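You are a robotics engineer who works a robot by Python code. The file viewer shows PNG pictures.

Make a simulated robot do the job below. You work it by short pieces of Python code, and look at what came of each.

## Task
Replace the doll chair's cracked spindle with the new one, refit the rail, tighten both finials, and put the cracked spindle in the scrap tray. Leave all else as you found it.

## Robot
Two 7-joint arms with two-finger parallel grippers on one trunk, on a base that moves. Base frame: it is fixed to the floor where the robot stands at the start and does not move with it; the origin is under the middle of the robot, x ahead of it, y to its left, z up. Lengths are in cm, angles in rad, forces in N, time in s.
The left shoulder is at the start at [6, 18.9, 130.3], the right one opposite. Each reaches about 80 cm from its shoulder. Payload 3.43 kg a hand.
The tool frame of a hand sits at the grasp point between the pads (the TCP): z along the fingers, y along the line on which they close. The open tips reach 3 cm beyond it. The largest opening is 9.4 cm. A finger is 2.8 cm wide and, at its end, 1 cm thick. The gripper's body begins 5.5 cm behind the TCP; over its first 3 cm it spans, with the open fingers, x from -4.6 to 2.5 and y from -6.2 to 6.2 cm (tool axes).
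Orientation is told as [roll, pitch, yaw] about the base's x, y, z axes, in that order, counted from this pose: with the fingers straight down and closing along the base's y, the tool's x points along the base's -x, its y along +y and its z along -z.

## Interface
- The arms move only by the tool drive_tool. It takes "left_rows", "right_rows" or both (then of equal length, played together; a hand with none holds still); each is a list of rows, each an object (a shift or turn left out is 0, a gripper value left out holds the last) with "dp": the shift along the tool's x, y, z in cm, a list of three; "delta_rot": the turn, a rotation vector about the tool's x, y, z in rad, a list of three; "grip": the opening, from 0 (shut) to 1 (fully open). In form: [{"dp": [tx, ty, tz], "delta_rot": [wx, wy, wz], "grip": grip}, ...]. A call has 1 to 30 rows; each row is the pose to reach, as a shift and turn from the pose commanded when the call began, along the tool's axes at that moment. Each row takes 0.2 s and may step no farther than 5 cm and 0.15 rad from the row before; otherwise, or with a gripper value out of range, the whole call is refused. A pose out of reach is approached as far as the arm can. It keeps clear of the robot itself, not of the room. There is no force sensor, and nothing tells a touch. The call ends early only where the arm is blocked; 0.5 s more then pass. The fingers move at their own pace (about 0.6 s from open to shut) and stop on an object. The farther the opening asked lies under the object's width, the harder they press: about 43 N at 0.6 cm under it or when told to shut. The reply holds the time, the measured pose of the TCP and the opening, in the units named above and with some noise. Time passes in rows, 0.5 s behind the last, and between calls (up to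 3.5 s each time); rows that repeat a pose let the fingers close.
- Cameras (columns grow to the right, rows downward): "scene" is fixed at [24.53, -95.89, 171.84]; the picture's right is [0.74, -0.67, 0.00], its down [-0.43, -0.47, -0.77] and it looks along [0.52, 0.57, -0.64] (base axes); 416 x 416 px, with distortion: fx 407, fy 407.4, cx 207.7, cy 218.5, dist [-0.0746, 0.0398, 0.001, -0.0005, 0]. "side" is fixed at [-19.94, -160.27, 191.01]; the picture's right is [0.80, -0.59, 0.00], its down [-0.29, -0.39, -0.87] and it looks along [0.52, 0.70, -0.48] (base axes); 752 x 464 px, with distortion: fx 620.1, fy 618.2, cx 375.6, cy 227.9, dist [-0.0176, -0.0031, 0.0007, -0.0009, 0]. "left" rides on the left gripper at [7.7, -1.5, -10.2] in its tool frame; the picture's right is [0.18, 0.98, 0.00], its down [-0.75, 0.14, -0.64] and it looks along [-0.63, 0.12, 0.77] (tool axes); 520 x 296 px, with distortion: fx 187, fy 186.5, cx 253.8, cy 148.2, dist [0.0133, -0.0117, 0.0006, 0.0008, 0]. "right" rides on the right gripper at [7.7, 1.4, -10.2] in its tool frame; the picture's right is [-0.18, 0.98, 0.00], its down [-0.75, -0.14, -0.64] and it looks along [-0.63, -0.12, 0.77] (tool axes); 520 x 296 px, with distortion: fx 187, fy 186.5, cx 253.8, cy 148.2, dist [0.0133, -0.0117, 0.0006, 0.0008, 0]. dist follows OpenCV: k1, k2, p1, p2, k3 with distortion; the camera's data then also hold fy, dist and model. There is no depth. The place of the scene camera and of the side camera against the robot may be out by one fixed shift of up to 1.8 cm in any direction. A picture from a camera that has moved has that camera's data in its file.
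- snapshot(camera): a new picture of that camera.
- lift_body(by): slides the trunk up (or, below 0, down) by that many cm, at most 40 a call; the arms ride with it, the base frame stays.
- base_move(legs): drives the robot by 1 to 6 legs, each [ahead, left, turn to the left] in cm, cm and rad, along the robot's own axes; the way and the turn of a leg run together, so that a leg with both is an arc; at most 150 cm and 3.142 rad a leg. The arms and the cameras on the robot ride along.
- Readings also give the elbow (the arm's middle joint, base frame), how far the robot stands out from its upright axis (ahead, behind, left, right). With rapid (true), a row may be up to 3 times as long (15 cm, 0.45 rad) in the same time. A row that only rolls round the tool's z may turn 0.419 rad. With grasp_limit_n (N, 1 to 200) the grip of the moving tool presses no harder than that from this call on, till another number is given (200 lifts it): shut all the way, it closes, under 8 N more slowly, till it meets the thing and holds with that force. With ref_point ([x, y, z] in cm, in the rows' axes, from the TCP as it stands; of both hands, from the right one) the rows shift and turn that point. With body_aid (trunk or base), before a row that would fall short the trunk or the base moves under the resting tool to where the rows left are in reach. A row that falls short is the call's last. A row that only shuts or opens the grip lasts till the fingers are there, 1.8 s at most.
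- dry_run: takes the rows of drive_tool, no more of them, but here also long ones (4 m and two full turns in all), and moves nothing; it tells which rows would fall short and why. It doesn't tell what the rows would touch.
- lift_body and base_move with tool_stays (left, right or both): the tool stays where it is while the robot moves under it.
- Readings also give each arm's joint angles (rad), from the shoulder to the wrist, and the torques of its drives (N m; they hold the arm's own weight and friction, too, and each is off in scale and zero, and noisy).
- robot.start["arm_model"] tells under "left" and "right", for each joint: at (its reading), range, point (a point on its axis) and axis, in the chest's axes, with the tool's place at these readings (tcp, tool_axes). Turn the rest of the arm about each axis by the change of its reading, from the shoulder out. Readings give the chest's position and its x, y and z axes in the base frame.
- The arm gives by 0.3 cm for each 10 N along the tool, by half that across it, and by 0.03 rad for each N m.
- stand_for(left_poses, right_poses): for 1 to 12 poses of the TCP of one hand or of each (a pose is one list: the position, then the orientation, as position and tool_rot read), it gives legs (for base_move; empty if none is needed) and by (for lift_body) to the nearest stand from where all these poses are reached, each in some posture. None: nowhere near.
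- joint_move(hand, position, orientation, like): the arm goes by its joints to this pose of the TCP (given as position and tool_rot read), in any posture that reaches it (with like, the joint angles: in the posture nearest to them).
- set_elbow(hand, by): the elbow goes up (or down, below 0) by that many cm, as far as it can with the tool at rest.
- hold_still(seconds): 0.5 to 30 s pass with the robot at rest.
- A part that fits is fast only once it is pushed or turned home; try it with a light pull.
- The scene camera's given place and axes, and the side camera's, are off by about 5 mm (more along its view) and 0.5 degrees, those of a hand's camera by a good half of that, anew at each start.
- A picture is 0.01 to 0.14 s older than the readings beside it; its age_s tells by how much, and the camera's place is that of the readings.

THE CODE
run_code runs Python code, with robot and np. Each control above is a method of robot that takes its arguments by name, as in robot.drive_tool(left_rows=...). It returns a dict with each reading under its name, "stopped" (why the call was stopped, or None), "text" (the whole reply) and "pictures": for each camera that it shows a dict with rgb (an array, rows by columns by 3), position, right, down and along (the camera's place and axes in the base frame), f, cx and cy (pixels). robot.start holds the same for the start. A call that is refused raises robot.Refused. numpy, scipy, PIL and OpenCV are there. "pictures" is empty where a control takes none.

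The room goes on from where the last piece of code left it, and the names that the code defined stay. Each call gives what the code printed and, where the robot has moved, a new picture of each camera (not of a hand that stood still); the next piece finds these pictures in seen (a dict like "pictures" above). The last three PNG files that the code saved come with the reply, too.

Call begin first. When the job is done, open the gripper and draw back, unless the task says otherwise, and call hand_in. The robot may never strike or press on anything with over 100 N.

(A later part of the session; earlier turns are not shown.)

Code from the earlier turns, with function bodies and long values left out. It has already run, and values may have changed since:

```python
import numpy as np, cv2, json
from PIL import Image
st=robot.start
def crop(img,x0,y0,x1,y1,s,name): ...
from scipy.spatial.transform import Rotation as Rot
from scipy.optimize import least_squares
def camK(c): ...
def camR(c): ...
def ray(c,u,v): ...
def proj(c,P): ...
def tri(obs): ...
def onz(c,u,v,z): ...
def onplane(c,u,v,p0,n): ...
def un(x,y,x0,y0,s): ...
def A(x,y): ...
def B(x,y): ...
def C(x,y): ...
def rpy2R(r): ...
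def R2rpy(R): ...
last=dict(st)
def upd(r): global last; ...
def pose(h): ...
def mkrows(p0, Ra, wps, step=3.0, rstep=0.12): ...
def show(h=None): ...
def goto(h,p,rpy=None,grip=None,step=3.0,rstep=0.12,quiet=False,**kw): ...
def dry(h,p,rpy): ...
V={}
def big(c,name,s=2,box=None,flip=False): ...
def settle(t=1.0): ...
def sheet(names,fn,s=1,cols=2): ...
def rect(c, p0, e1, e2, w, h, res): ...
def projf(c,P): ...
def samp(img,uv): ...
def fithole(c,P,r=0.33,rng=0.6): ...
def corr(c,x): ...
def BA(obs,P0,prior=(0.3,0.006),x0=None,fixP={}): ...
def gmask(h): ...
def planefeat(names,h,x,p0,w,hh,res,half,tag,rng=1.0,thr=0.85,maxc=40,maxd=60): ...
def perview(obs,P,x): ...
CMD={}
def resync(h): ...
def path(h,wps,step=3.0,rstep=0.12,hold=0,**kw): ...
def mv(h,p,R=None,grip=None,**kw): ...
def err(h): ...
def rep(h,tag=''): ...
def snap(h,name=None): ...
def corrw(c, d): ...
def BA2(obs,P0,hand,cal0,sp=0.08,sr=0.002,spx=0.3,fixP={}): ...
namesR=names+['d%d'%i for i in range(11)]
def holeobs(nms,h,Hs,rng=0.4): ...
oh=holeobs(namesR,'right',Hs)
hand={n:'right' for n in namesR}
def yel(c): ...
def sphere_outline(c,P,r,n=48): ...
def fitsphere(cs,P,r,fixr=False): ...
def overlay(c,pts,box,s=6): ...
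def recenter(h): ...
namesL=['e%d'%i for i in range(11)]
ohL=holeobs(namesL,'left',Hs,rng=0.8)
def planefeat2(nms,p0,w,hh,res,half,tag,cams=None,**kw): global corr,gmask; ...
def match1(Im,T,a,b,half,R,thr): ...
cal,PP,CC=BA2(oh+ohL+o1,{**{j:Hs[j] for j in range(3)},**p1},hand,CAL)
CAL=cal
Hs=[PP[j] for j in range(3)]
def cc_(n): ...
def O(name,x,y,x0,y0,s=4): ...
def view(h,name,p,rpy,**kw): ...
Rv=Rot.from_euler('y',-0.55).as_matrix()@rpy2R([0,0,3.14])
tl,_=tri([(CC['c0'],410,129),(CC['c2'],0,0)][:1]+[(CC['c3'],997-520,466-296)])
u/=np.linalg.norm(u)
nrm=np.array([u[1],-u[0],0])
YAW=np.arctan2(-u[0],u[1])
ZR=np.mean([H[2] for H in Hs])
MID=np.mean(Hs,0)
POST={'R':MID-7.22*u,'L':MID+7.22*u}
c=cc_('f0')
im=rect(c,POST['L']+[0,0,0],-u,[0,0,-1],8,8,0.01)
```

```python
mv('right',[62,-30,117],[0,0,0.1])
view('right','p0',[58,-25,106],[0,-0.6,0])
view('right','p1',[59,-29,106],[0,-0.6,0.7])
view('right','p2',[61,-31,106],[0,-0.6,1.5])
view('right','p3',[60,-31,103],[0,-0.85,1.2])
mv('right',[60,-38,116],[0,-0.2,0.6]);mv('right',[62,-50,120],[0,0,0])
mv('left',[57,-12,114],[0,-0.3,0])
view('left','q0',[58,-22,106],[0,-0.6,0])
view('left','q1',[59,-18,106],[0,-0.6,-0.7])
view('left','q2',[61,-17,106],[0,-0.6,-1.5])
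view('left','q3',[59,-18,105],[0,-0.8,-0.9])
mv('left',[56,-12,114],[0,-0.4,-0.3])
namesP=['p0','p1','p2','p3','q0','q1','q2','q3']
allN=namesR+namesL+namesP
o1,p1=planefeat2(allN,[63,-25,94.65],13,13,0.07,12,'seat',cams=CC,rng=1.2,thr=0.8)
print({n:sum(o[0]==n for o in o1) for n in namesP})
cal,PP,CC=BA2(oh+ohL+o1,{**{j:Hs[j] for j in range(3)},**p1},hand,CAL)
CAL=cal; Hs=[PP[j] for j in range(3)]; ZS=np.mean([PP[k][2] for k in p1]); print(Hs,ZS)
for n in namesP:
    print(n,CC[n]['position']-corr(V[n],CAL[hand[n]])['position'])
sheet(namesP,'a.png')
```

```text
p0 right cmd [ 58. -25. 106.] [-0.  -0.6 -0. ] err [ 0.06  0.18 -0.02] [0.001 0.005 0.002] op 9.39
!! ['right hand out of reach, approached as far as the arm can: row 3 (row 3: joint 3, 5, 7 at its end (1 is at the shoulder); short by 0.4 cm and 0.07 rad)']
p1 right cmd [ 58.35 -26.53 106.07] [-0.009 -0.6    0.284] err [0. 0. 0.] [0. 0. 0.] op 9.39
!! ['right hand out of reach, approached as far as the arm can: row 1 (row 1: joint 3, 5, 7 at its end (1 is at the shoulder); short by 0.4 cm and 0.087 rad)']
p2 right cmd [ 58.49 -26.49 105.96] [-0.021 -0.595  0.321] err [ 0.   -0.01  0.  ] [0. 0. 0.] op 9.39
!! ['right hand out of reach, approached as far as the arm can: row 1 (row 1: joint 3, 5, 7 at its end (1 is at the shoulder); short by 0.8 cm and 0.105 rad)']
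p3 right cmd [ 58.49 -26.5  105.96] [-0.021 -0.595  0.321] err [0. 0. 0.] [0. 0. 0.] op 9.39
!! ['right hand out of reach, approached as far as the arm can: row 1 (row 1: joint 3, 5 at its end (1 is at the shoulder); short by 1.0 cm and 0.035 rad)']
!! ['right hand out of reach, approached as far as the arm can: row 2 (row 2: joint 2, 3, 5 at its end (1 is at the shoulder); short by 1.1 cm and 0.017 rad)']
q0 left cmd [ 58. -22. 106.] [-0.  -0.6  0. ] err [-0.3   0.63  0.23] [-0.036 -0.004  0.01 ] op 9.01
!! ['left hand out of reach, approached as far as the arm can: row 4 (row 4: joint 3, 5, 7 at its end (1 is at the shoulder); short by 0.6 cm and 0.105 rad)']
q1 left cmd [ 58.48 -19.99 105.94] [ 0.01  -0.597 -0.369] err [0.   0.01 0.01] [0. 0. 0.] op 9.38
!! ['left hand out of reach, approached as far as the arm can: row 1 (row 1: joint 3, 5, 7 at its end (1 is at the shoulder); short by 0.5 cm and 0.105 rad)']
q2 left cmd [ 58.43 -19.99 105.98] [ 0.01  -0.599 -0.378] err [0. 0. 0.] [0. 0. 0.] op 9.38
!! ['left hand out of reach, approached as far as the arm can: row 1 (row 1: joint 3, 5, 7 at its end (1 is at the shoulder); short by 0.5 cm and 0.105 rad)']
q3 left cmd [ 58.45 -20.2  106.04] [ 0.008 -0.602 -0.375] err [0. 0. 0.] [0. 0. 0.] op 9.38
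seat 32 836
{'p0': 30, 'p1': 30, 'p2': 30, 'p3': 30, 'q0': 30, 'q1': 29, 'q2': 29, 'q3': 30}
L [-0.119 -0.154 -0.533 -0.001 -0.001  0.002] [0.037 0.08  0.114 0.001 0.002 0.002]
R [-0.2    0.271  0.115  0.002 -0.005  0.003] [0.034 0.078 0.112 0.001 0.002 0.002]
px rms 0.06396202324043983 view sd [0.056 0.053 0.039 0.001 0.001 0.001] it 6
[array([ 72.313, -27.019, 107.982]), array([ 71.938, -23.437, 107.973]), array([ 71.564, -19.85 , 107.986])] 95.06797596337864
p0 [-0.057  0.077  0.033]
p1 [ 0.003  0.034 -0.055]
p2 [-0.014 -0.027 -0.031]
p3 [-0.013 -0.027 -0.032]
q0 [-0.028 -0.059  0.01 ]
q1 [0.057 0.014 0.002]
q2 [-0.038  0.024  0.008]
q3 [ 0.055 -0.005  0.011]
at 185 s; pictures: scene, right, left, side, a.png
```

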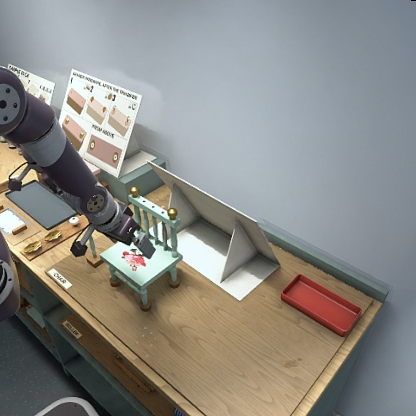

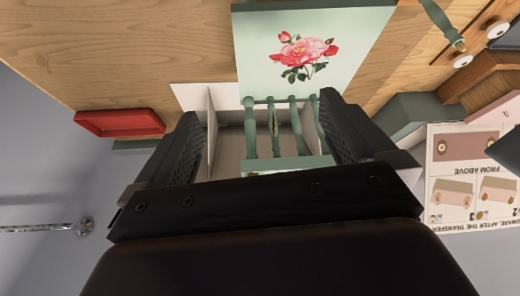

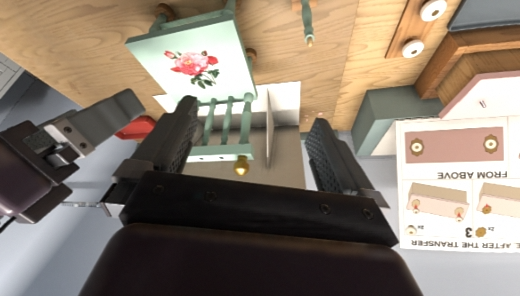

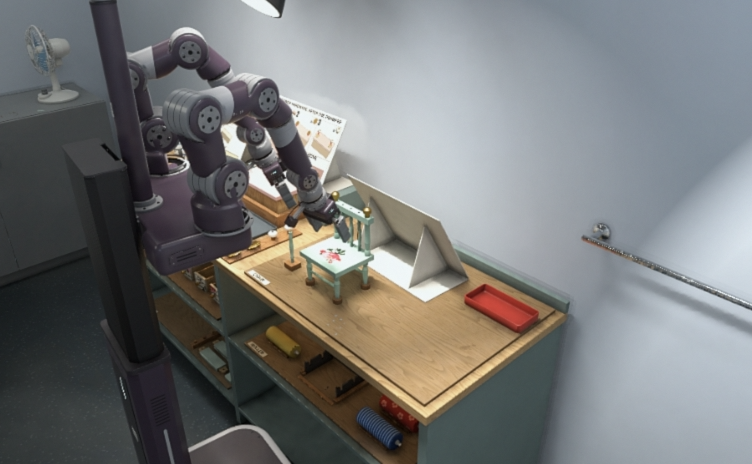

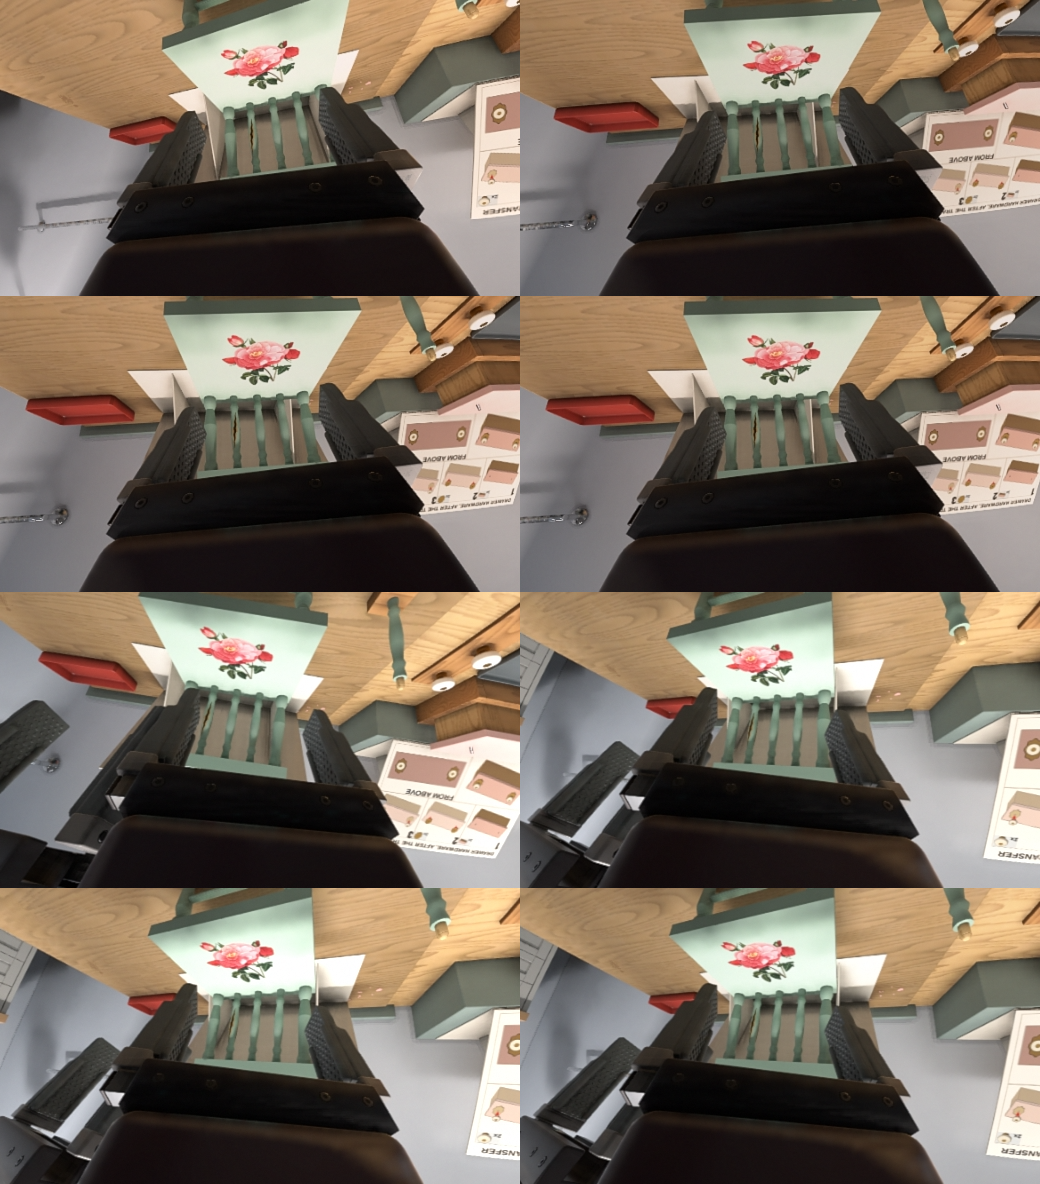

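```python
class Short(Exception): pass
def path(h,wps,step=3.0,rstep=0.12,hold=0,check=True,**kw):
    p0,Ra=CMD[h]; wps=[(np.array(p,float),(rpy2R(R) if np.ndim(R)==1 else R),g) for p,R,g in wps]
    rows=mkrows(p0,Ra,wps,step,rstep); rows+= [rows[-1]]*hold
    absr=[(p0+Ra@np.array(r['dp']),Ra@Rot.from_rotvec(r['delta_rot']).as_matrix(),r.get('grip')) for r in rows]
    for i in range(0,len(absr),30):
        p0,Ra=CMD[h]; ch=absr[i:i+30]
        rr=[dict({'dp':(Ra.T@(p-p0)).tolist(),'delta_rot':Rot.from_matrix(Ra.T@R).as_rotvec().tolist()},**({} if g is None else {'grip':g})) for p,R,g in ch]
        if check:
            t=robot.dry_run(**{h+'_rows':rr})['text']
            if 'every row is in reach' not in t: raise Short('dry: '+t)
        r=upd(robot.drive_tool(**{h+'_rows':rr},**kw))
        extra=[l for l in r['text'].split('\n') if ('short' in l or 'block' in l or 'reach' in l or 'back' in l)]
        if r.get('stopped') or extra:
            settle(0.5); resync(h); raise Short(str(extra)+str(r.get('stopped')))
        CMD[h]=(ch[-1][0],ch[-1][1])
    return r
show(); print(last['text'])
```

```text
left [56.24, -12.04, 113.9] [0.01, -0.399, -0.3] op 9.38 q [-0.29, -0.328, 1.368, 1.721, -2.815, 0.019, 2.808] tq [0.4, -5.94, -9.24, -2.73, 0.16, 0.59, 0.02]
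right [59.02, -31.73, 109.58] [-0.02, -0.448, 0.281] op 9.4 q [-0.283, -0.26, 1.621, 1.4, -2.873, 0.072, 2.873] tq [-0.28, -5.83, -9.73, -2.84, 0.04, 0.44, -0.06]
clock: 184.8
left_position: [56.24, -12.04, 113.9]
left_tool_rot: [0.01, -0.399, -0.3]
left_opening: 9.38
left_joint angles: [-0.29, -0.328, 1.368, 1.721, -2.815, 0.019, 2.808]
left_joint torques: [0.4, -5.94, -9.24, -2.73, 0.16, 0.59, 0.02]
left_elbow: [35.85, -6.08, 156.64]
right_position: [59.02, -31.73, 109.58]
right_tool_rot: [-0.02, -0.448, 0.281]
right_opening: 9.4
right_joint angles: [-0.283, -0.26, 1.621, 1.4, -2.873, 0.072, 2.873]
right_joint torques: [-0.28, -5.83, -9.73, -2.84, 0.04, 0.44, -0.06]
right_elbow: [37.77, -37.48, 152.21]
left joints allow a turn about the tool's z of: [0.0, 0.0]
trunk travel left (down, up): [-94.0, 5.0]
robot x, y, heading: [19.81, -21.94, 0.001]
stands out: [43.1, 23.0, 27.0, 27.0]
chest position: [19.96, -21.93, 136.54]
chest axes: [[1.0, -0.0014, -0.0008], [0.0014, 1.0, -0.0001], [0.0008, 0.0001, 1.0]]
at 185 s; pictures: none, as the robot has not moved
```

```python
AM=st['arm_model']
def fk(h,q,chest=None,allp=False):
    m=AM[h]; R=np.eye(3); t=np.zeros(3); pts=[]
    for qi,at,pt,ax in zip(q,m['at'],m['point'],m['axis']):
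        pt=np.array(pt);ax=np.array(ax)/np.linalg.norm(ax); Ri=Rot.from_rotvec(ax*(qi-at)).as_matrix()
        pts.append(R@pt+t); t=t+R@(pt-Ri@pt); R=R@Ri
    cp,ca=chest if chest else (last['chest position'],last['chest axes']); Rc=np.array(ca).T; cp=np.array(cp)
    p=Rc@(R@np.array(m['tcp'])+t)+cp; Rt=Rc@R@np.array(m['tool_axes']).T
    if allp: return p,Rt,np.array([Rc@a+cp for a in pts])
    return p,Rt
def ik(h,p,R,q0,w=0.02):
    R=rpy2R(R) if np.ndim(R)==1 else R; rg=np.array(AM[h]['range']); q0=np.clip(q0,rg[:,0]+1e-3,rg[:,1]-1e-3)
    def f(q):
        a,b=fk(h,q); return np.r_[a-p,30*Rot.from_matrix(b@R.T).as_rotvec(),w*(q-q0)]
    s=least_squares(f,q0,bounds=(rg[:,0],rg[:,1])); return s.x,np.linalg.norm(s.fun[:6])
for h,tp,like in(('left',[56,2,120],[0.2,0.1,0.4,2.0,0,0.6,-0.2]),('right',[58,-44,120],[0.1,0.1,0.4,2.0,0,0.6,-0.1])):
    q=np.array(last[h+'_joint angles']); print(h,fk(h,q)[0],last[h+'_position'])
    q1,e=ik(h,tp,[0,0,0],np.array(like)); print(q1,e)
    for s in np.linspace(0,1,9):
        p,R=fk(h,q+(q1-q)*s); print('  ',p,R2rpy(R))
```

```text
left [ 56.119 -11.925 113.943] [56.24, -12.04, 113.9]
[ 0.165  0.168  0.476  2.016 -0.002  0.483 -0.162] 3.823582748649819e-06
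   [ 56.119 -11.925 113.943] [ 0.009 -0.399 -0.299]
   [ 58.707  -9.808 115.646] [ 0.061 -0.452 -0.265]
   [ 60.573  -6.807 117.101] [ 0.14  -0.47  -0.233]
   [ 61.362  -3.397 118.196] [ 0.221 -0.442 -0.196]
   [ 60.996  -0.194 118.894] [ 0.278 -0.37  -0.147]
   [ 59.714   2.207 119.248] [ 0.29  -0.266 -0.091]
   [ 58.018   3.391 119.402] [ 0.248 -0.151 -0.039]
   [ 56.564   3.242 119.569] [ 0.149 -0.052 -0.007]
   [ 56.   2. 120.] [-0.  0. -0.]
right [ 58.891 -31.579 109.566] [59.02, -31.73, 109.58]
[ 0.1    0.218  0.456  1.953  0.001  0.515 -0.102] 2.652095842785609e-06
   [ 58.891 -31.579 109.566] [-0.02  -0.45   0.283]
   [ 61.658 -33.774 111.925] [-0.085 -0.499  0.253]
   [ 63.554 -36.797 114.009] [-0.171 -0.51   0.224]
   [ 64.267 -40.147 115.697] [-0.255 -0.474  0.187]
   [ 63.763 -43.197 116.944] [-0.309 -0.394  0.137]
   [ 62.311 -45.358 117.806] [-0.316 -0.282  0.079]
   [ 60.43  -46.224 118.439] [-0.267 -0.16   0.028]
   [ 58.778 -45.69  119.079] [-0.16  -0.056  0.   ]
   [ 58. -44. 120.] [-0.  0. -0.]
at 185 s; pictures: none, as the robot has not moved
```

```python
r=upd(robot.joint_move(hand='left',position=[56,2,120],orientation=[0,0,0],like=[0.165,0.168,0.476,2.016,0,0.483,-0.162])); settle(); resync('left'); show('left')
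assert abs(last['left_joint angles'][4])<0.5
r=upd(robot.joint_move(hand='right',position=[58,-44,120],orientation=[0,0,0],like=[0.1,0.218,0.456,1.953,0,0.515,-0.1])); settle(); resync('right'); show('right')
print(last['text'])
```

```text
left [55.95, 2.05, 120.03] [-0.001, 0.003, 0.001] op 9.38 q [0.169, 0.131, 0.553, 1.977, 0.0, 0.48, -0.168] tq [-0.67, -9.48, -7.71, -2.77, 0.04, 0.11, 0.01]
right [58.02, -43.95, 120.0] [0.0, 0.0, -0.001] op 9.4 q [0.098, 0.099, 0.773, 1.763, 0.002, 0.504, -0.098] tq [-0.39, -7.78, -8.83, -3.25, -0.01, 0.03, -0.01]
clock: 194.0
left_position: [55.94, 2.01, 120.03]
left_tool_rot: [-0.001, 0.003, 0.001]
left_opening: 9.38
left_joint angles: [0.169, 0.04, 0.808, 1.817, 0.0, 0.478, -0.168]
left_joint torques: [-0.38, -8.84, -7.93, -3.22, 0.07, 0.15, 0.09]
left_elbow: [40.64, -0.48, 162.92]
right_position: [58.02, -43.95, 120.0]
right_tool_rot: [0.0, 0.0, -0.001]
right_opening: 9.4
right_joint angles: [0.098, 0.099, 0.773, 1.763, 0.002, 0.504, -0.098]
right_joint torques: [-0.39, -7.78, -8.83, -3.25, -0.01, 0.03, -0.01]
right_elbow: [41.41, -42.69, 162.51]
trunk travel left (down, up): [-96.4, 2.6]
robot x, y, heading: [19.82, -21.94, 0.001]
stands out: [42.7, 23.0, 30.2, 28.2]
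chest position: [20.07, -21.88, 139.19]
chest axes: [[1.0, -0.0015, -0.0012], [0.0015, 1.0, 0.0], [0.0012, 0.0, 1.0]]
at 194 s; pictures: scene, right, left, side
```

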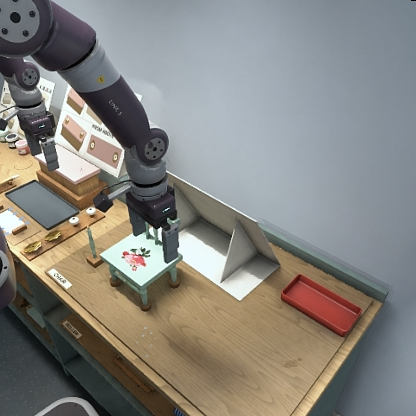

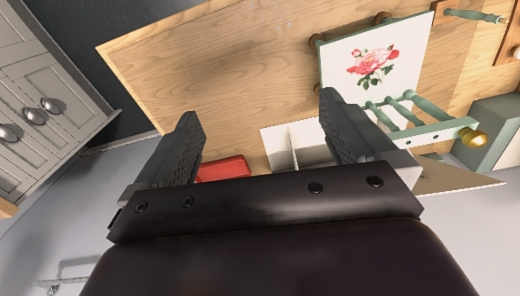

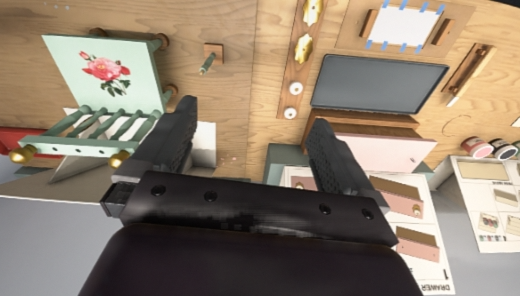

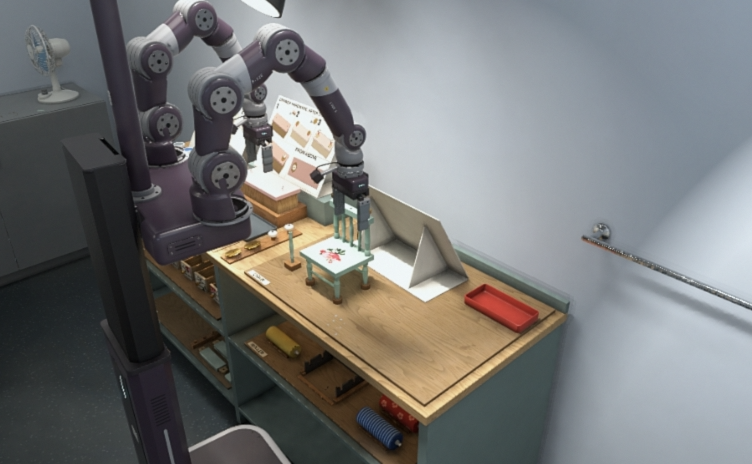

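```python
u=(Hs[2]-Hs[0]);u[2]=0;SP=np.linalg.norm(u)/2;u/=np.linalg.norm(u); nrm=np.array([u[1],-u[0],0]); YAW=np.arctan2(-u[0],u[1]); ZR=np.mean([H[2] for H in Hs])
MID=np.mean(Hs,0); POST={'R':MID-2*SP*u,'L':MID+2*SP*u}; print(POST,SP,YAW,ZR)
# mounts
MNT={}
for h in('left','right'):
    ns=[n for n in allN if hand[n]==h]
    t=np.mean([V[n]['tcp'][1].T@(V[n]['position']-V[n]['tcp'][0]) for n in ns],0)
    Rm=Rot.from_matrix([camR(V[n])@V[n]['tcp'][1] for n in ns]).mean().as_matrix()
    c=dict(V[ns[0]]);c['position']=t;c['right'],c['down'],c['along']=Rm; MNT[h]=corr(c,CAL[h]); print(h,t,MNT[h]['position'],camR(MNT[h]))
def toolpose(c,h):
    m=MNT[h]; R=camR(c).T@camR(m); return c['position']-R@m['position'],R
def camat(h,p,R,rgb=None):
    m=MNT[h]; c=dict(m); c['position']=np.array(p)+R@m['position']; c['right'],c['down'],c['along']=camR(m)@R.T
    if rgb is not None: c['rgb']=rgb
    return c
def intool(c,h):
    d=dict(MNT[h]); d['rgb']=c['rgb']; return d
# rose reference
E1=np.array([0,-1.,0]);E2=np.array([-1.,0,0]);RP0=np.array([63.5,-24.3,ZS])
def prep(c,p0=RP0,w=14,res=0.07):
    g=cv2.cvtColor(rect(c,p0,E1,E2,w,w,res),cv2.COLOR_RGB2GRAY).astype(np.float32); g=np.log(g+20)
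    return cv2.GaussianBlur(g,(0,0),1.0)-cv2.GaussianBlur(g,(0,0),8)
ROSE=np.mean([prep(CC[n]) for n in ['e3','c4','e8','c9']],0)
RPTS=[(int(round((PP[k]-RP0)@E1/0.07+99.5)),int(round((PP[k]-RP0)@E2/0.07+99.5))) for k in p1]
def loc(c,h,verbose=True,extra=[]):
    c0=corr(c,CAL[h]); I=prep(c0); cm=dict(c0);cm['rgb']=np.pad(np.ones((290,514),np.uint8)*255,3); M=cv2.erode((rect(cm,RP0,E1,E2,14,14,0.07)>250).astype(np.uint8),np.ones((27,27),np.uint8),borderValue=0)
    w3=lambda a,b:RP0+((a+.5)*0.07-7)*E1+((b+.5)*0.07-7)*E2
    P=[];U=[]
    for a,b in RPTS:
        if not M[b,a]: continue
        r=match1(I,ROSE[b-12:b+13,a-12:a+13],a,b,12,12,0.85)
        if r is not None: P.append(w3(a,b));U.append(projf(c0,w3(r[0],r[1]))[0])
    for p_,u_ in extra: P+= [p_]*3;U+=[u_]*3
    if len(P)<4:
        if verbose: print('loc: few points',len(P))
        return c0
    P=np.array(P);U=np.array(U)
    f=lambda d:np.r_[((projf(corrw(c0,d),P)-U)/0.3).ravel(),d[:3]/0.08,d[3:]/0.0015]
    s=least_squares(f,np.zeros(6),loss='soft_l1')
    if verbose: print('loc n',len(P),'shift',s.x[:3],'rot',s.x[3:],'med px',np.median(abs(f(s.x)[:-6]))*0.3)
    return corrw(c0,s.x)
def look(h,name,holes=False):
    c=snap(h,name); hand[name]=h; CC.pop(name,None); ex=[]
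    if holes: ex=[(Hs[j],uv) for n,j,uv,s in holeobs([name],h,Hs,rng=0.35)]
    CC[name]=loc(c,h,extra=ex); p,R=toolpose(CC[name],h)
    print(name,'vis tool',p,R2rpy(R),'| cmd',CMD[h][0],'| read',last[h+'_position'],'op',last[h+'_opening']); return CC[name]
mv('right',POST['R']+[-2,-3,10],[0,0,0],0.6)
mv('right',POST['R']+[0,0,7.5],[0,0,YAW],0.6); settle(); c=look('right','g1',True)
mv('left',[56,-17,116],[0,-0.1,-0.45])
mv('left',[61.3,-23.9,111],[0,-0.9,-0.54]); settle(); show('left'); c=look('left','o0')
```

```text
{'R': array([ 72.687, -30.604, 107.98 ]), 'L': array([ 71.189, -16.267, 107.98 ])} 3.6037969083222734 0.10410443608548171 107.98021986407082
left [  7.717  -1.391 -10.15 ] [  8.148  -1.593 -10.46 ] [[ 0.182  0.983 -0.   ]
 [-0.753  0.139 -0.643]
 [-0.632  0.117  0.766]]
right [  7.731   1.43  -10.153] [  7.491   1.182 -10.239] [[-0.189  0.982  0.003]
 [-0.754 -0.144 -0.641]
 [-0.629 -0.123  0.767]]
loc n 12 shift [-0.064 -0.013 -0.024] rot [-0.     0.003  0.001] med px 0.07798299376071327
g1 vis tool [ 72.648 -30.741 115.372] [-0.001  0.008  0.103] | cmd [ 72.687 -30.604 115.48 ] | read [72.68, -30.82, 115.39] op 5.61
left [61.35, -23.98, 110.94] [0.003, -0.896, -0.544] op 9.38 q [-0.532, -0.014, 1.546, 1.395, -0.007, -0.684, -0.002] tq [0.0, -8.34, -8.19, -2.52, 0.04, -0.83, 0.02]
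loc: few points 0
o0 vis tool [ 61.306 -24.108 111.069] [ 0.004 -0.898 -0.546] | cmd [ 61.3 -23.9 111. ] | read [61.35, -23.98, 110.94] op 9.38
at 203 s; pictures: scene, right, left, side
```

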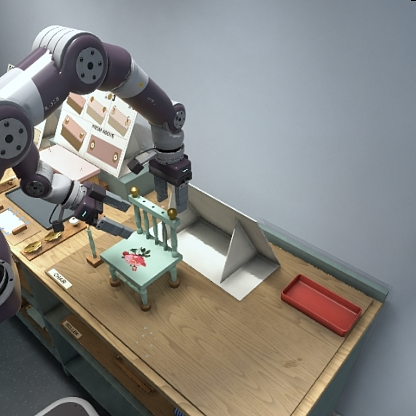

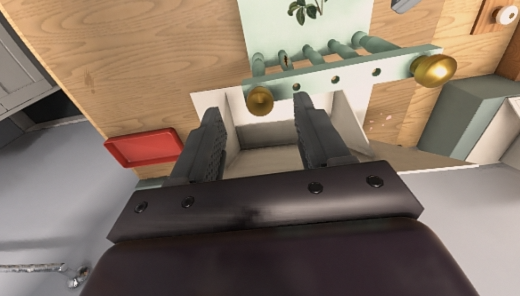

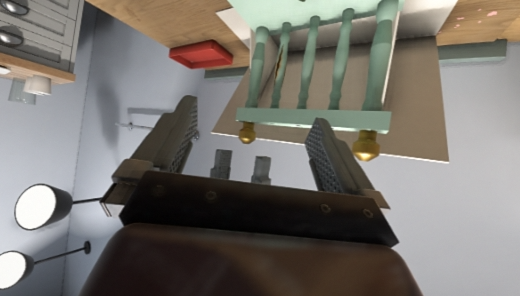

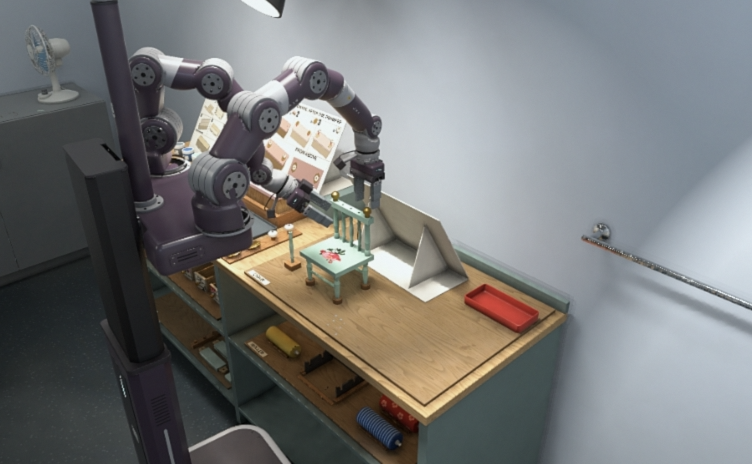

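```python
def adopt(h,p_true,R_true=None,gain=1.0):
    # shift my estimate of the commanded pose towards what vision says
    p,R=CMD[h]; 
    if R_true is not None: R=Rot.from_rotvec(gain*Rot.from_matrix(R_true@R.T).as_rotvec()).as_matrix()@R
    CMD[h]=(p+gain*(np.array(p_true)-p),R)
def spin(h,w,dz=0.0,rate=0.14,grip=None,**kw):
    # turn about the tool's own axis; w>0 = counter-clockwise seen from above; dz up
    n=int(np.ceil(abs(w)/rate)); done=0
    while done<n:
        m=min(30,n-done)
        rows=[dict({'dp':[0,0,-dz*(i+1)/n],'delta_rot':[0,0,-w*(i+1)/n]},**({} if grip is None else {'grip':grip})) for i in range(m)]
        if abs(w*m/n)>3.0:
            m=int(3.0/abs(w/n)); rows=rows[:m]
        r=upd(robot.drive_tool(**{h+'_rows':rows},**kw))
        extra=[l for l in r['text'].split('\n') if ('short' in l or 'block' in l or 'reach' in l or 'back' in l)]
        if r.get('stopped') or extra:
            settle(0.5); resync(h); raise Short(str(extra)+str(r.get('stopped')))
        p,R=CMD[h]; CMD[h]=(p+R@np.array(rows[-1]['dp']),R@Rot.from_rotvec(rows[-1]['delta_rot']).as_matrix()); done+=m
    return r
def grip(h,g,lim=None,n=1):
    kw={} if lim is None else {'grasp_limit_n':lim}
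    r=upd(robot.drive_tool(**{h+'_rows':[{'grip':g}]*n},**kw)); return r[h+'_opening']
def side(c,P,fn=None,w=8,hh=8,res=0.0125,ticks=True):
    d=np.array(P)-c['position'];d[2]=0;d/=np.linalg.norm(d); e1=np.array([d[1],-d[0],0])
    im=rect(c,P,e1,[0,0,-1],w,hh,res).copy()
    if ticks:
        for k in range(-int(hh/2),int(hh/2)+1):
            y=int((hh/2+k)/res); cv2.line(im,(0,y),(25 if k==0 else 10,y),(255,0,0),1)
        for k in range(-int(w/2),int(w/2)+1):
            x=int((w/2+k)/res); cv2.line(im,(x,0),(x,25 if k==0 else 10),(255,0,0),1)
    if fn: Image.fromarray(im).save(fn)
    return im
adopt('right',*toolpose(CC['g1'],'right'),gain=0.7)
mv('right',POST['R']+[0,0,7.0],[0,0,YAW])
spin('right',-2.7-YAW,rate=0.3)
mv('right',POST['R']+[0,0,3.7],step=1.0); settle()
c=look('right','g2'); o=look('left','o1'); show('right')
PROF=np.array([(0.77,0),(0.77,0.97),(1.2,1.47),(1.2,2.27),(0.3,3.12)])
def rings(c,P,prof,axis=(0,0,1),n=24):
    a=np.array(axis,float);a/=np.linalg.norm(a);e=np.cross(a,[0,1,0]);e/=np.linalg.norm(e);f=np.cross(a,e); th=np.linspace(0,2*np.pi,n,endpoint=False)
    return np.vstack([projf(c,np.array(P)+a*z+r*(np.cos(th)[:,None]*e+np.sin(th)[:,None]*f)) for r,z in prof])
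Image.fromarray(overlay(c,rings(c,POST['R'],PROF[2:]),(190,70,330,190),6)).save('a.png')
side(o,POST['R']+[0,0,2],'b.png',w=10)
```

```text
loc: few points 1
g2 vis tool [ 72.643 -30.534 111.657] [ 0.     0.006 -2.694] | cmd [ 72.687 -30.604 111.68 ] | read [72.61, -30.61, 111.83] op 5.61
loc: few points 0
o1 vis tool [ 61.306 -24.108 111.058] [ 0.004 -0.898 -0.546] | cmd [ 61.3 -23.9 111. ] | read [61.36, -23.98, 110.93] op 9.38
right [72.61, -30.61, 111.83] [-0.001, 0.006, -2.693] op 5.61 q [-0.22, 0.819, 0.323, 1.299, 0.003, 0.695, 2.908] tq [-0.4, -13.86, -10.1, -4.03, 0.01, -0.02, -0.02]
at 209 s; pictures: scene, right, side, a.png, b.png
```

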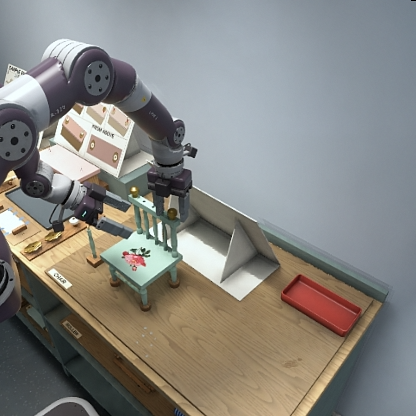

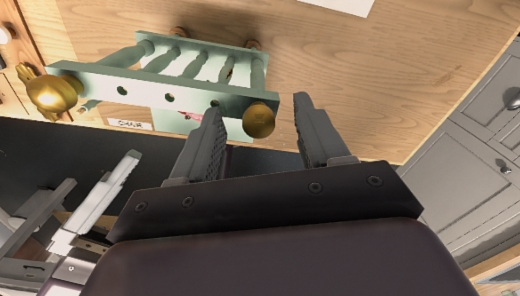

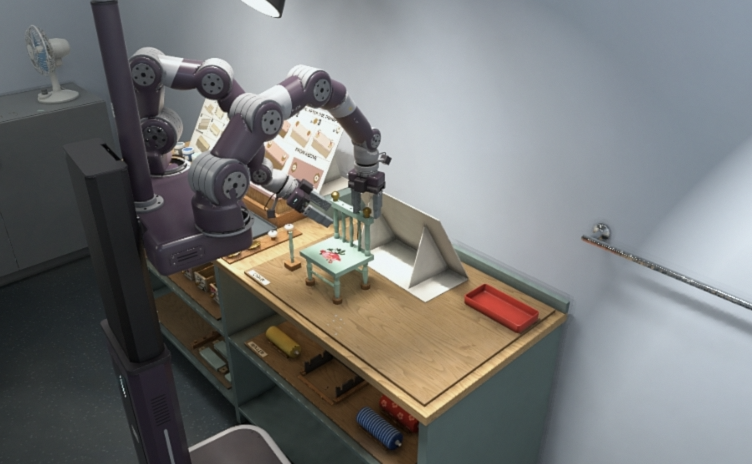

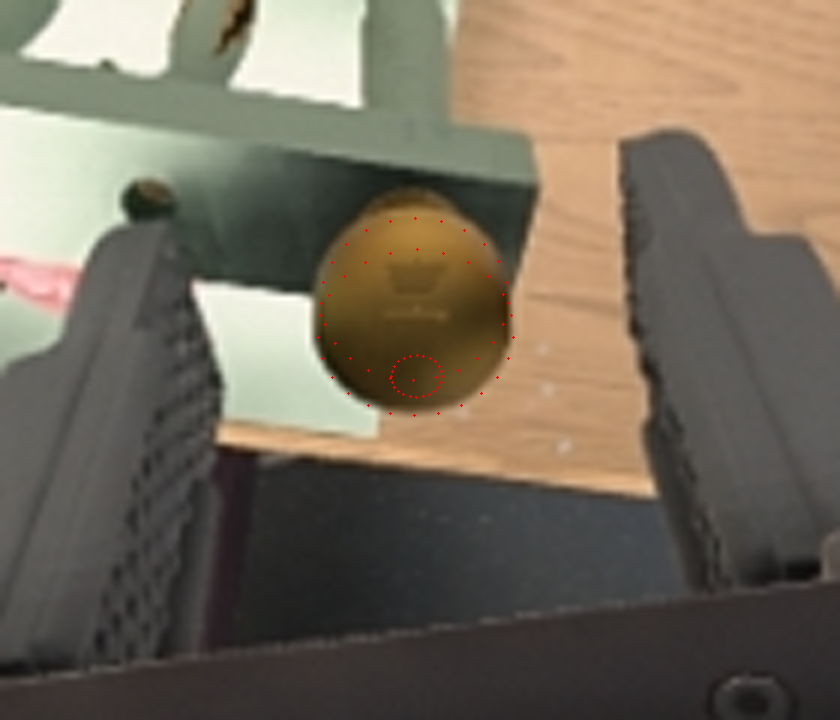

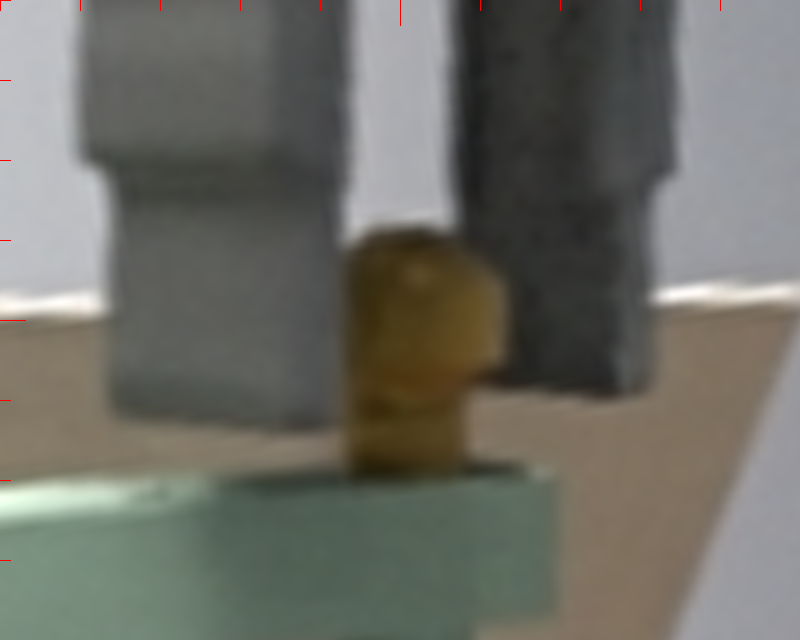

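```python
print(grip('right',0.33)); print(grip('right',0.0,lim=30)); settle(0.5); show('right')
for i,w in enumerate([0.01]*4+[0.02]*3+[0.05]*2+[0.1,0.2]):
    spin('right',w); print(w,round(R2rpy(CMD['right'][1])[2],3),last['right_tool_rot'],last['right_joint angles'][6],last['right_joint torques'][4:],last['right_opening'])
c=look('right','g3'); o=look('left','o2')
Image.fromarray(overlay(c,rings(c,POST['R'],PROF[2:]),(190,70,330,190),6)).save('a.png')
side(o,POST['R']+[0,0,2],'b.png',w=10)
```

```text
3.1
2.35
right [72.63, -30.65, 111.85] [-0.002, 0.006, -2.696] op 2.34 q [-0.218, 0.817, 0.323, 1.3, 0.003, 0.691, 2.911] tq [-0.47, -13.6, -9.74, -3.63, 0.05, 0.18, -0.13]
0.01 -2.69 [-0.002, 0.007, -2.692] 2.906 [0.05, -0.02, -0.12] 2.34
0.01 -2.68 [-0.001, 0.004, -2.685] 2.901 [-0.11, 0.07, -0.1] 2.34
0.01 -2.67 [-0.002, 0.006, -2.671] 2.883 [-0.07, 0.16, -0.12] 2.34
0.01 -2.66 [-0.002, 0.005, -2.664] 2.878 [-0.16, 0.14, -0.1] 2.34
0.02 -2.64 [0.0, 0.006, -2.639] 2.852 [-0.11, 0.15, -0.13] 2.34
0.02 -2.62 [-0.002, 0.006, -2.623] 2.836 [-0.1, 0.18, -0.13] 2.34
0.02 -2.6 [-0.002, 0.003, -2.598] 2.81 [0.02, 0.17, -0.12] 2.34
0.05 -2.55 [-0.002, 0.005, -2.557] 2.768 [-0.15, 0.07, -0.11] 2.34
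0.05 -2.5 [-0.001, 0.004, -2.505] 2.717 [-0.05, 0.18, -0.1] 2.34
0.1 -2.4 [0.001, 0.005, -2.402] 2.616 [-0.09, 0.08, -0.12] 2.34
0.2 -2.2 [0.002, 0.006, -2.199] 2.414 [-0.08, 0.2, -0.12] 2.34
loc n 14 shift [-0.085  0.059  0.013] rot [ 0.     0.001 -0.001] med px 0.05245895321436933
g3 vis tool [ 72.699 -30.593 111.803] [ 0.001  0.006 -2.201] | cmd [ 72.687 -30.604 111.68 ] | read [72.67, -30.66, 111.84] op 2.34
loc: few points 0
o2 vis tool [ 61.315 -24.108 111.058] [ 0.004 -0.897 -0.545] | cmd [ 61.3 -23.9 111. ] | read [61.37, -23.97, 110.93] op 9.38
at 215 s; pictures: scene, right, side, a.png, b.png
```

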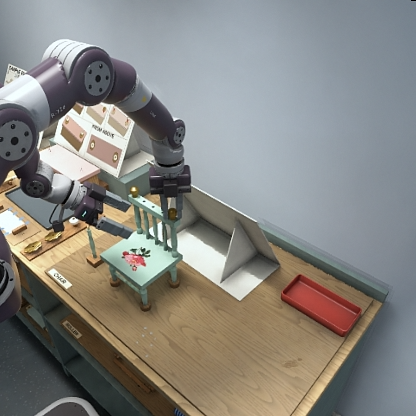

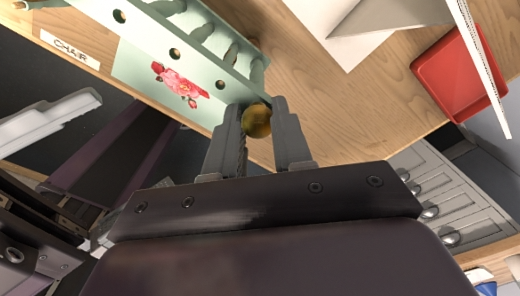

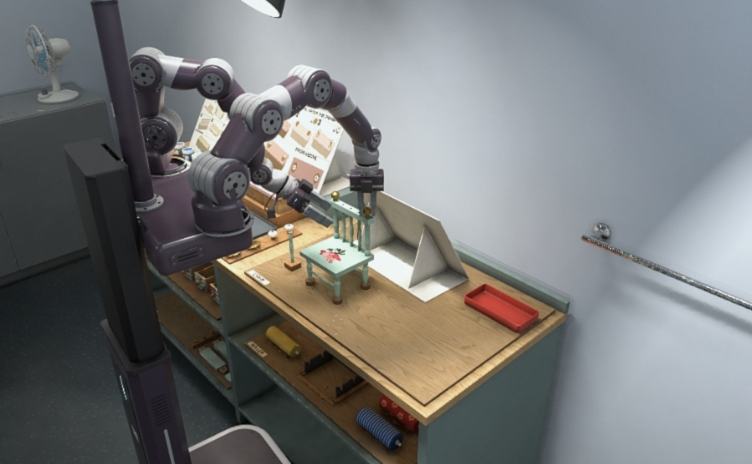

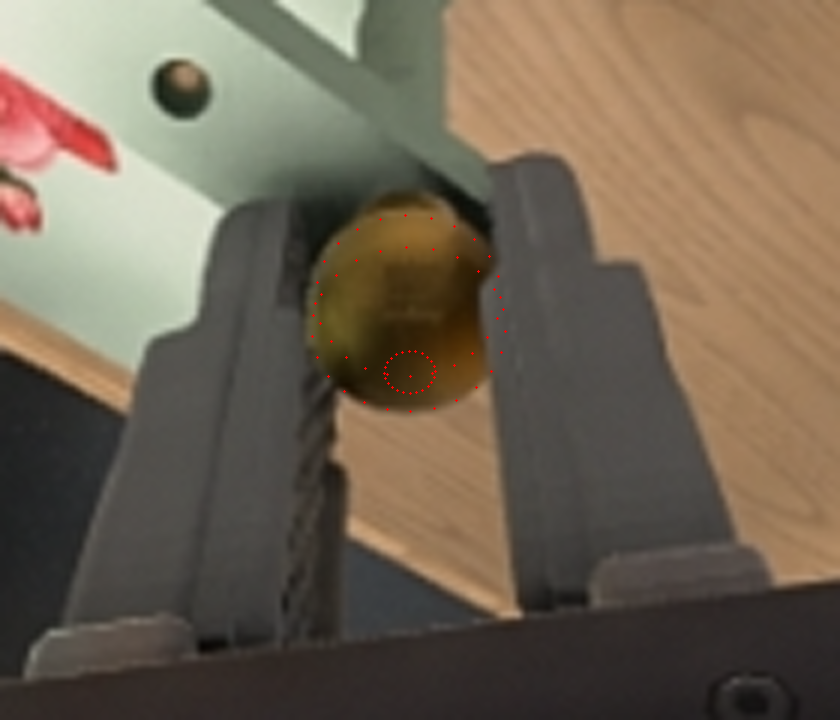

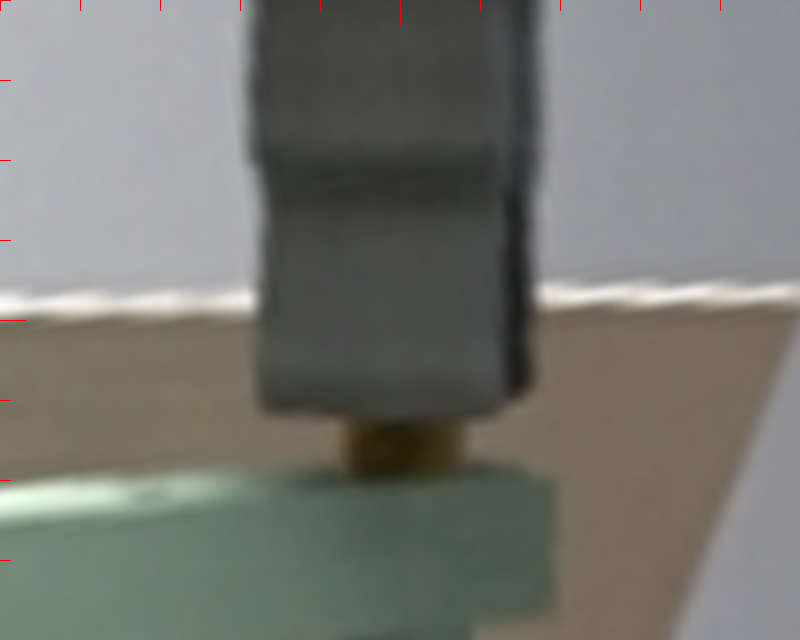

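```python
ims=[]
for w in (1.6,1.55,2.15):
    spin('right',w,dz=0.1*w/5.3); settle(0.5); rep('right'); print(last['right_joint angles'][6],last['right_joint torques'])
    o=snap('left'); o=dict(CC['o2'],rgb=o['rgb']); ims.append(side(o,POST['R']+[0,0,1],w=4,hh=6))
c=look('right','g4')
Image.fromarray(overlay(c,rings(c,POST['R'],PROF[2:]),(190,70,330,190),6)).save('a.png')
Image.fromarray(np.hstack(ims)).save('b.png')
```

```text
right cmd [ 72.687 -30.604 111.71 ] [ 0.   0.  -0.6] err [0.043 0.044 0.01 ] [ 0.001 -0.006  0.001] op 2.34
0.817 [-0.43, -13.74, -9.89, -3.68, 0.08, 0.15, 0.01]
 right cmd [ 72.687 -30.604 111.74 ] [0.   0.   0.95] err [0.093 0.074 0.01 ] [ 0.006 -0.003  0.004] op 2.34
-0.745 [-0.55, -13.86, -9.98, -3.68, 0.08, 0.12, 0.02]
 right cmd [ 72.687 -30.604 111.78 ] [0.  0.  3.1] err [0.003 0.074 0.15 ] [ 0.001 -0.003  0.   ] op 2.34
-2.883 [-0.95, -14.1, -10.51, -4.35, 0.12, -0.25, 0.04]
loc: few points 0
g4 vis tool [ 72.773 -30.612 111.915] [-0.003  0.002  3.102] | cmd [ 72.687 -30.604 111.78 ] | read [72.69, -30.53, 111.93] op 2.34
at 226 s; pictures: scene, right, side, a.png, b.png
```

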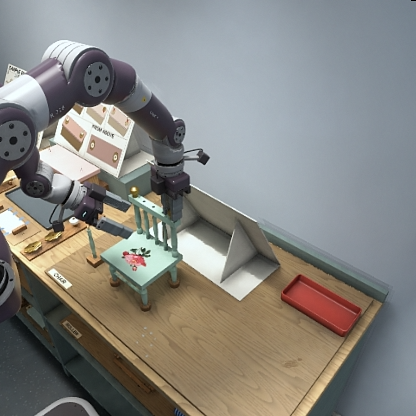

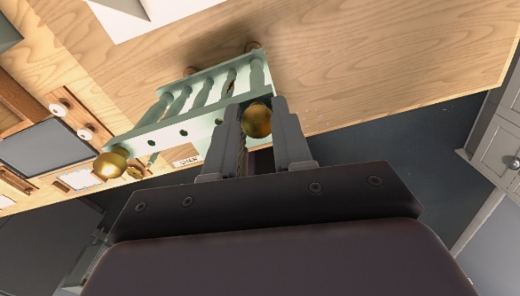

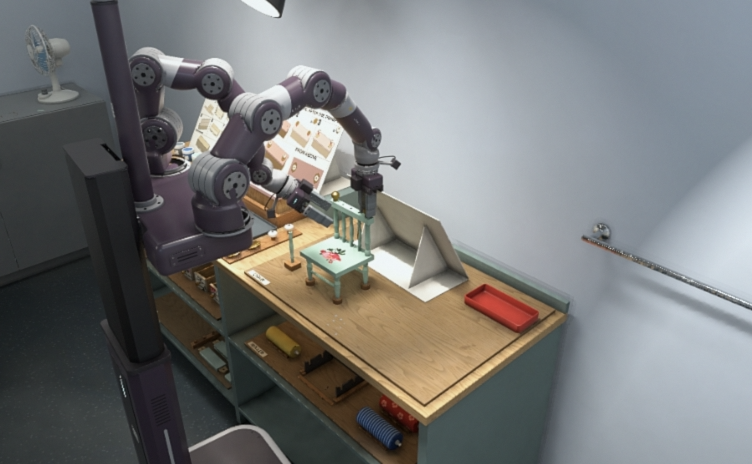

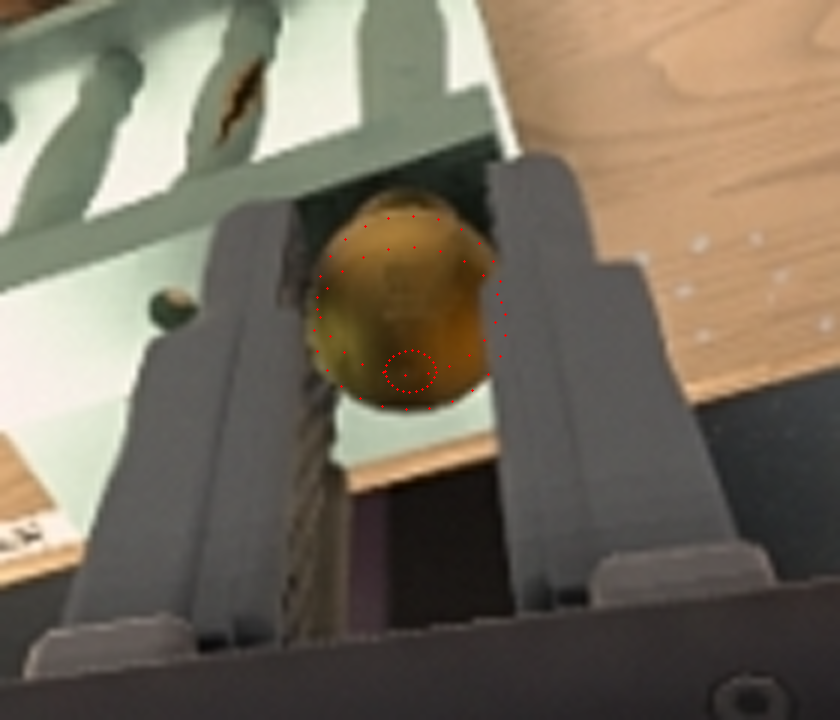

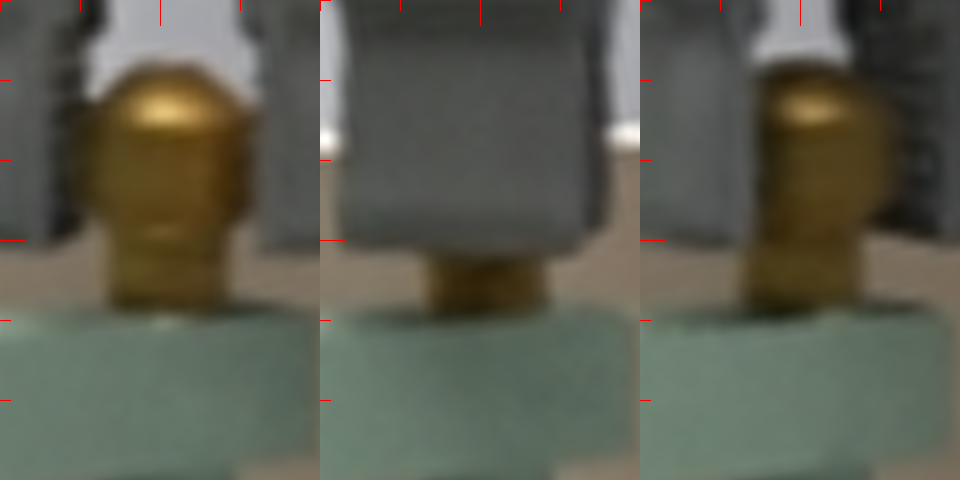

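```python
def obsim(P,base='o2',h='left',w=4,hh=6):
    o=snap(h); o=dict(CC[base],rgb=o['rgb']); return side(o,P,w=w,hh=hh)
ims=[side(CC['o0'],POST['R']+[0,0,1],w=4,hh=6),obsim(POST['R']+[0,0,1])]
show('right')
p=CMD['right'][0].copy()
mv('right',p+[0,0,0.25]); settle(0.5); rep('right'); show('right'); ims.append(obsim(POST['R']+[0,0,1]))
Image.fromarray(np.hstack(ims)).save('b.png')
```

```text
right [72.69, -30.53, 111.93] [-0.001, 0.003, 3.1] op 2.34 q [-0.218, 0.806, 0.353, 1.271, 0.002, 0.709, -2.883] tq [-0.95, -14.1, -10.51, -4.35, 0.12, -0.25, 0.04]
 right cmd [ 72.687 -30.604 112.03 ] [0.  0.  3.1] err [-0.047  0.064 -0.12 ] [-0.003  0.    -0.001] op 2.34
right [72.64, -30.54, 111.91] [0.003, 0.0, 3.099] op 2.34 q [-0.222, 0.803, 0.353, 1.272, -0.003, 0.709, -2.876] tq [0.06, -16.27, -12.27, -5.51, -0.15, -0.24, 0.04]
at 227 s; pictures: scene, side, b.png
```

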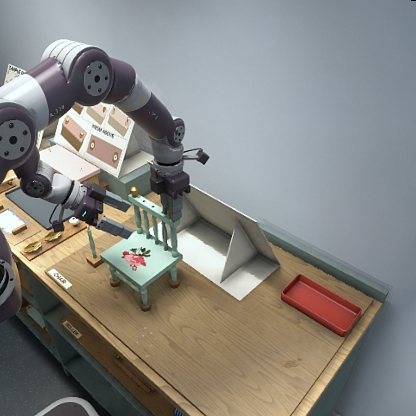

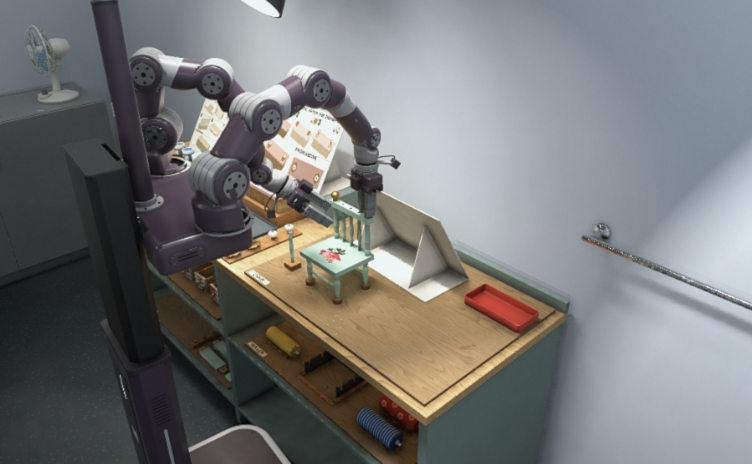

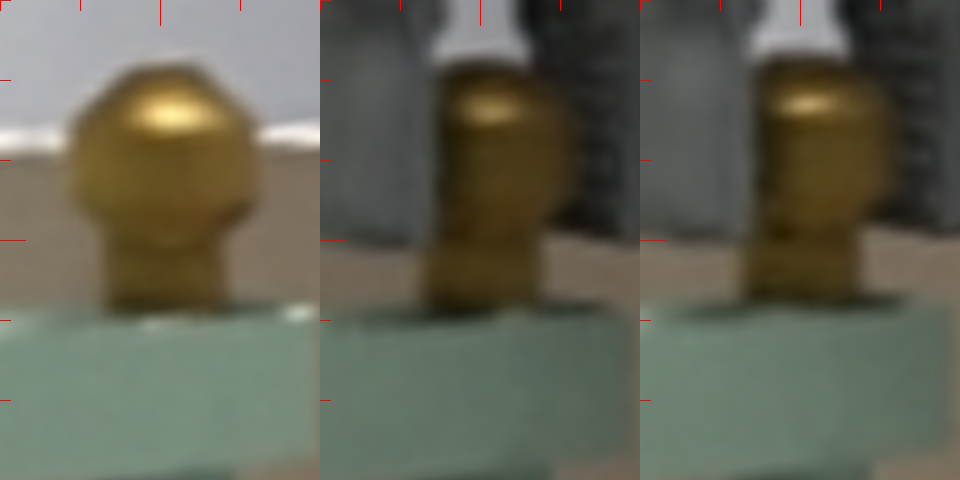

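```python
def shift_of(ref,cur,box,rng=60):
    x0,y0,x1,y1=box
    def g(im):
        f=im.astype(np.float32); a=(f[...,0]-f[...,2])/(f.sum(2)+30); b=(f[...,1]-f[...,0])/(f.sum(2)+30); return np.dstack([a,b]).astype(np.float32)
    T=g(ref)[y0:y1,x0:x1]; ya=max(0,y0-rng); xa=max(0,x0-16)
    cc=cv2.matchTemplate(g(cur)[ya:y1+20,xa:x1+16],T,cv2.TM_SQDIFF); j,i=np.unravel_index(cc.argmin(),cc.shape)
    return round((i+xa-x0)*0.0125,3),round(-(j+ya-y0)*0.0125,3)
def edges(im):
    # im: side() picture, 4 x 8 cm about post top + 1 cm; heights above the seated rail top
    f=im.astype(float); y=(f[...,0]-f[...,2])/(f.sum(2)+30); gr=(f[...,1]-f[...,0])/(f.sum(2)+30); H=im.shape[0]
    z=lambda r:round(1+(H/2-r)*0.0125,3)
    col=y[:,150:180].mean(1); k=np.argmax(col>0.12); top=z(k)
    col=gr[:,60:90].mean(1); lo=H//2; k=lo+np.argmax(col[lo:]>0.01); rail=z(k)
    return top,rail
mv('right',p); settle(0.5)
grip('right',0.45); ims=[side(CC['o0'],POST['R']+[0,0,1],w=4,hh=8)]
spin('right',-3.64,rate=0.35); settle(0.5); ims.append(obsim(POST['R']+[0,0,1],hh=8))
spin('right',-2.16,rate=0.35); settle(0.5); rep('right')
print(grip('right',0.3),grip('right',0.0,lim=25))
spin('right',5.3,dz=0.08); settle(0.5); rep('right'); show('right'); ims.append(obsim(POST['R']+[0,0,1],hh=8))
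print([edges(i) for i in ims])
Image.fromarray(np.hstack(ims)).save('b.png')
```

```text
right cmd [ 72.687 -30.604 111.78 ] [ 0.   0.  -2.7] err [ 0.023  0.104 -0.06 ] [-0.    -0.002  0.006] op 4.24
2.82 2.34
 right cmd [ 72.687 -30.604 111.86 ] [0.  0.  2.6] err [-0.057 -0.006  0.07 ] [-0.    -0.004  0.006] op 2.34
right [72.63, -30.61, 111.93] [-0.002, 0.004, 2.606] op 2.34 q [-0.22, 0.812, 0.379, 1.248, -0.003, 0.7, -2.384] tq [-0.85, -13.97, -10.55, -4.35, 0.2, -0.17, -0.01]
[(np.float64(3.113), np.float64(0.137)), (np.float64(3.2), np.float64(0.15)), (np.float64(3.262), np.float64(0.112))]
at 244 s; pictures: scene, right, side, b.png
```

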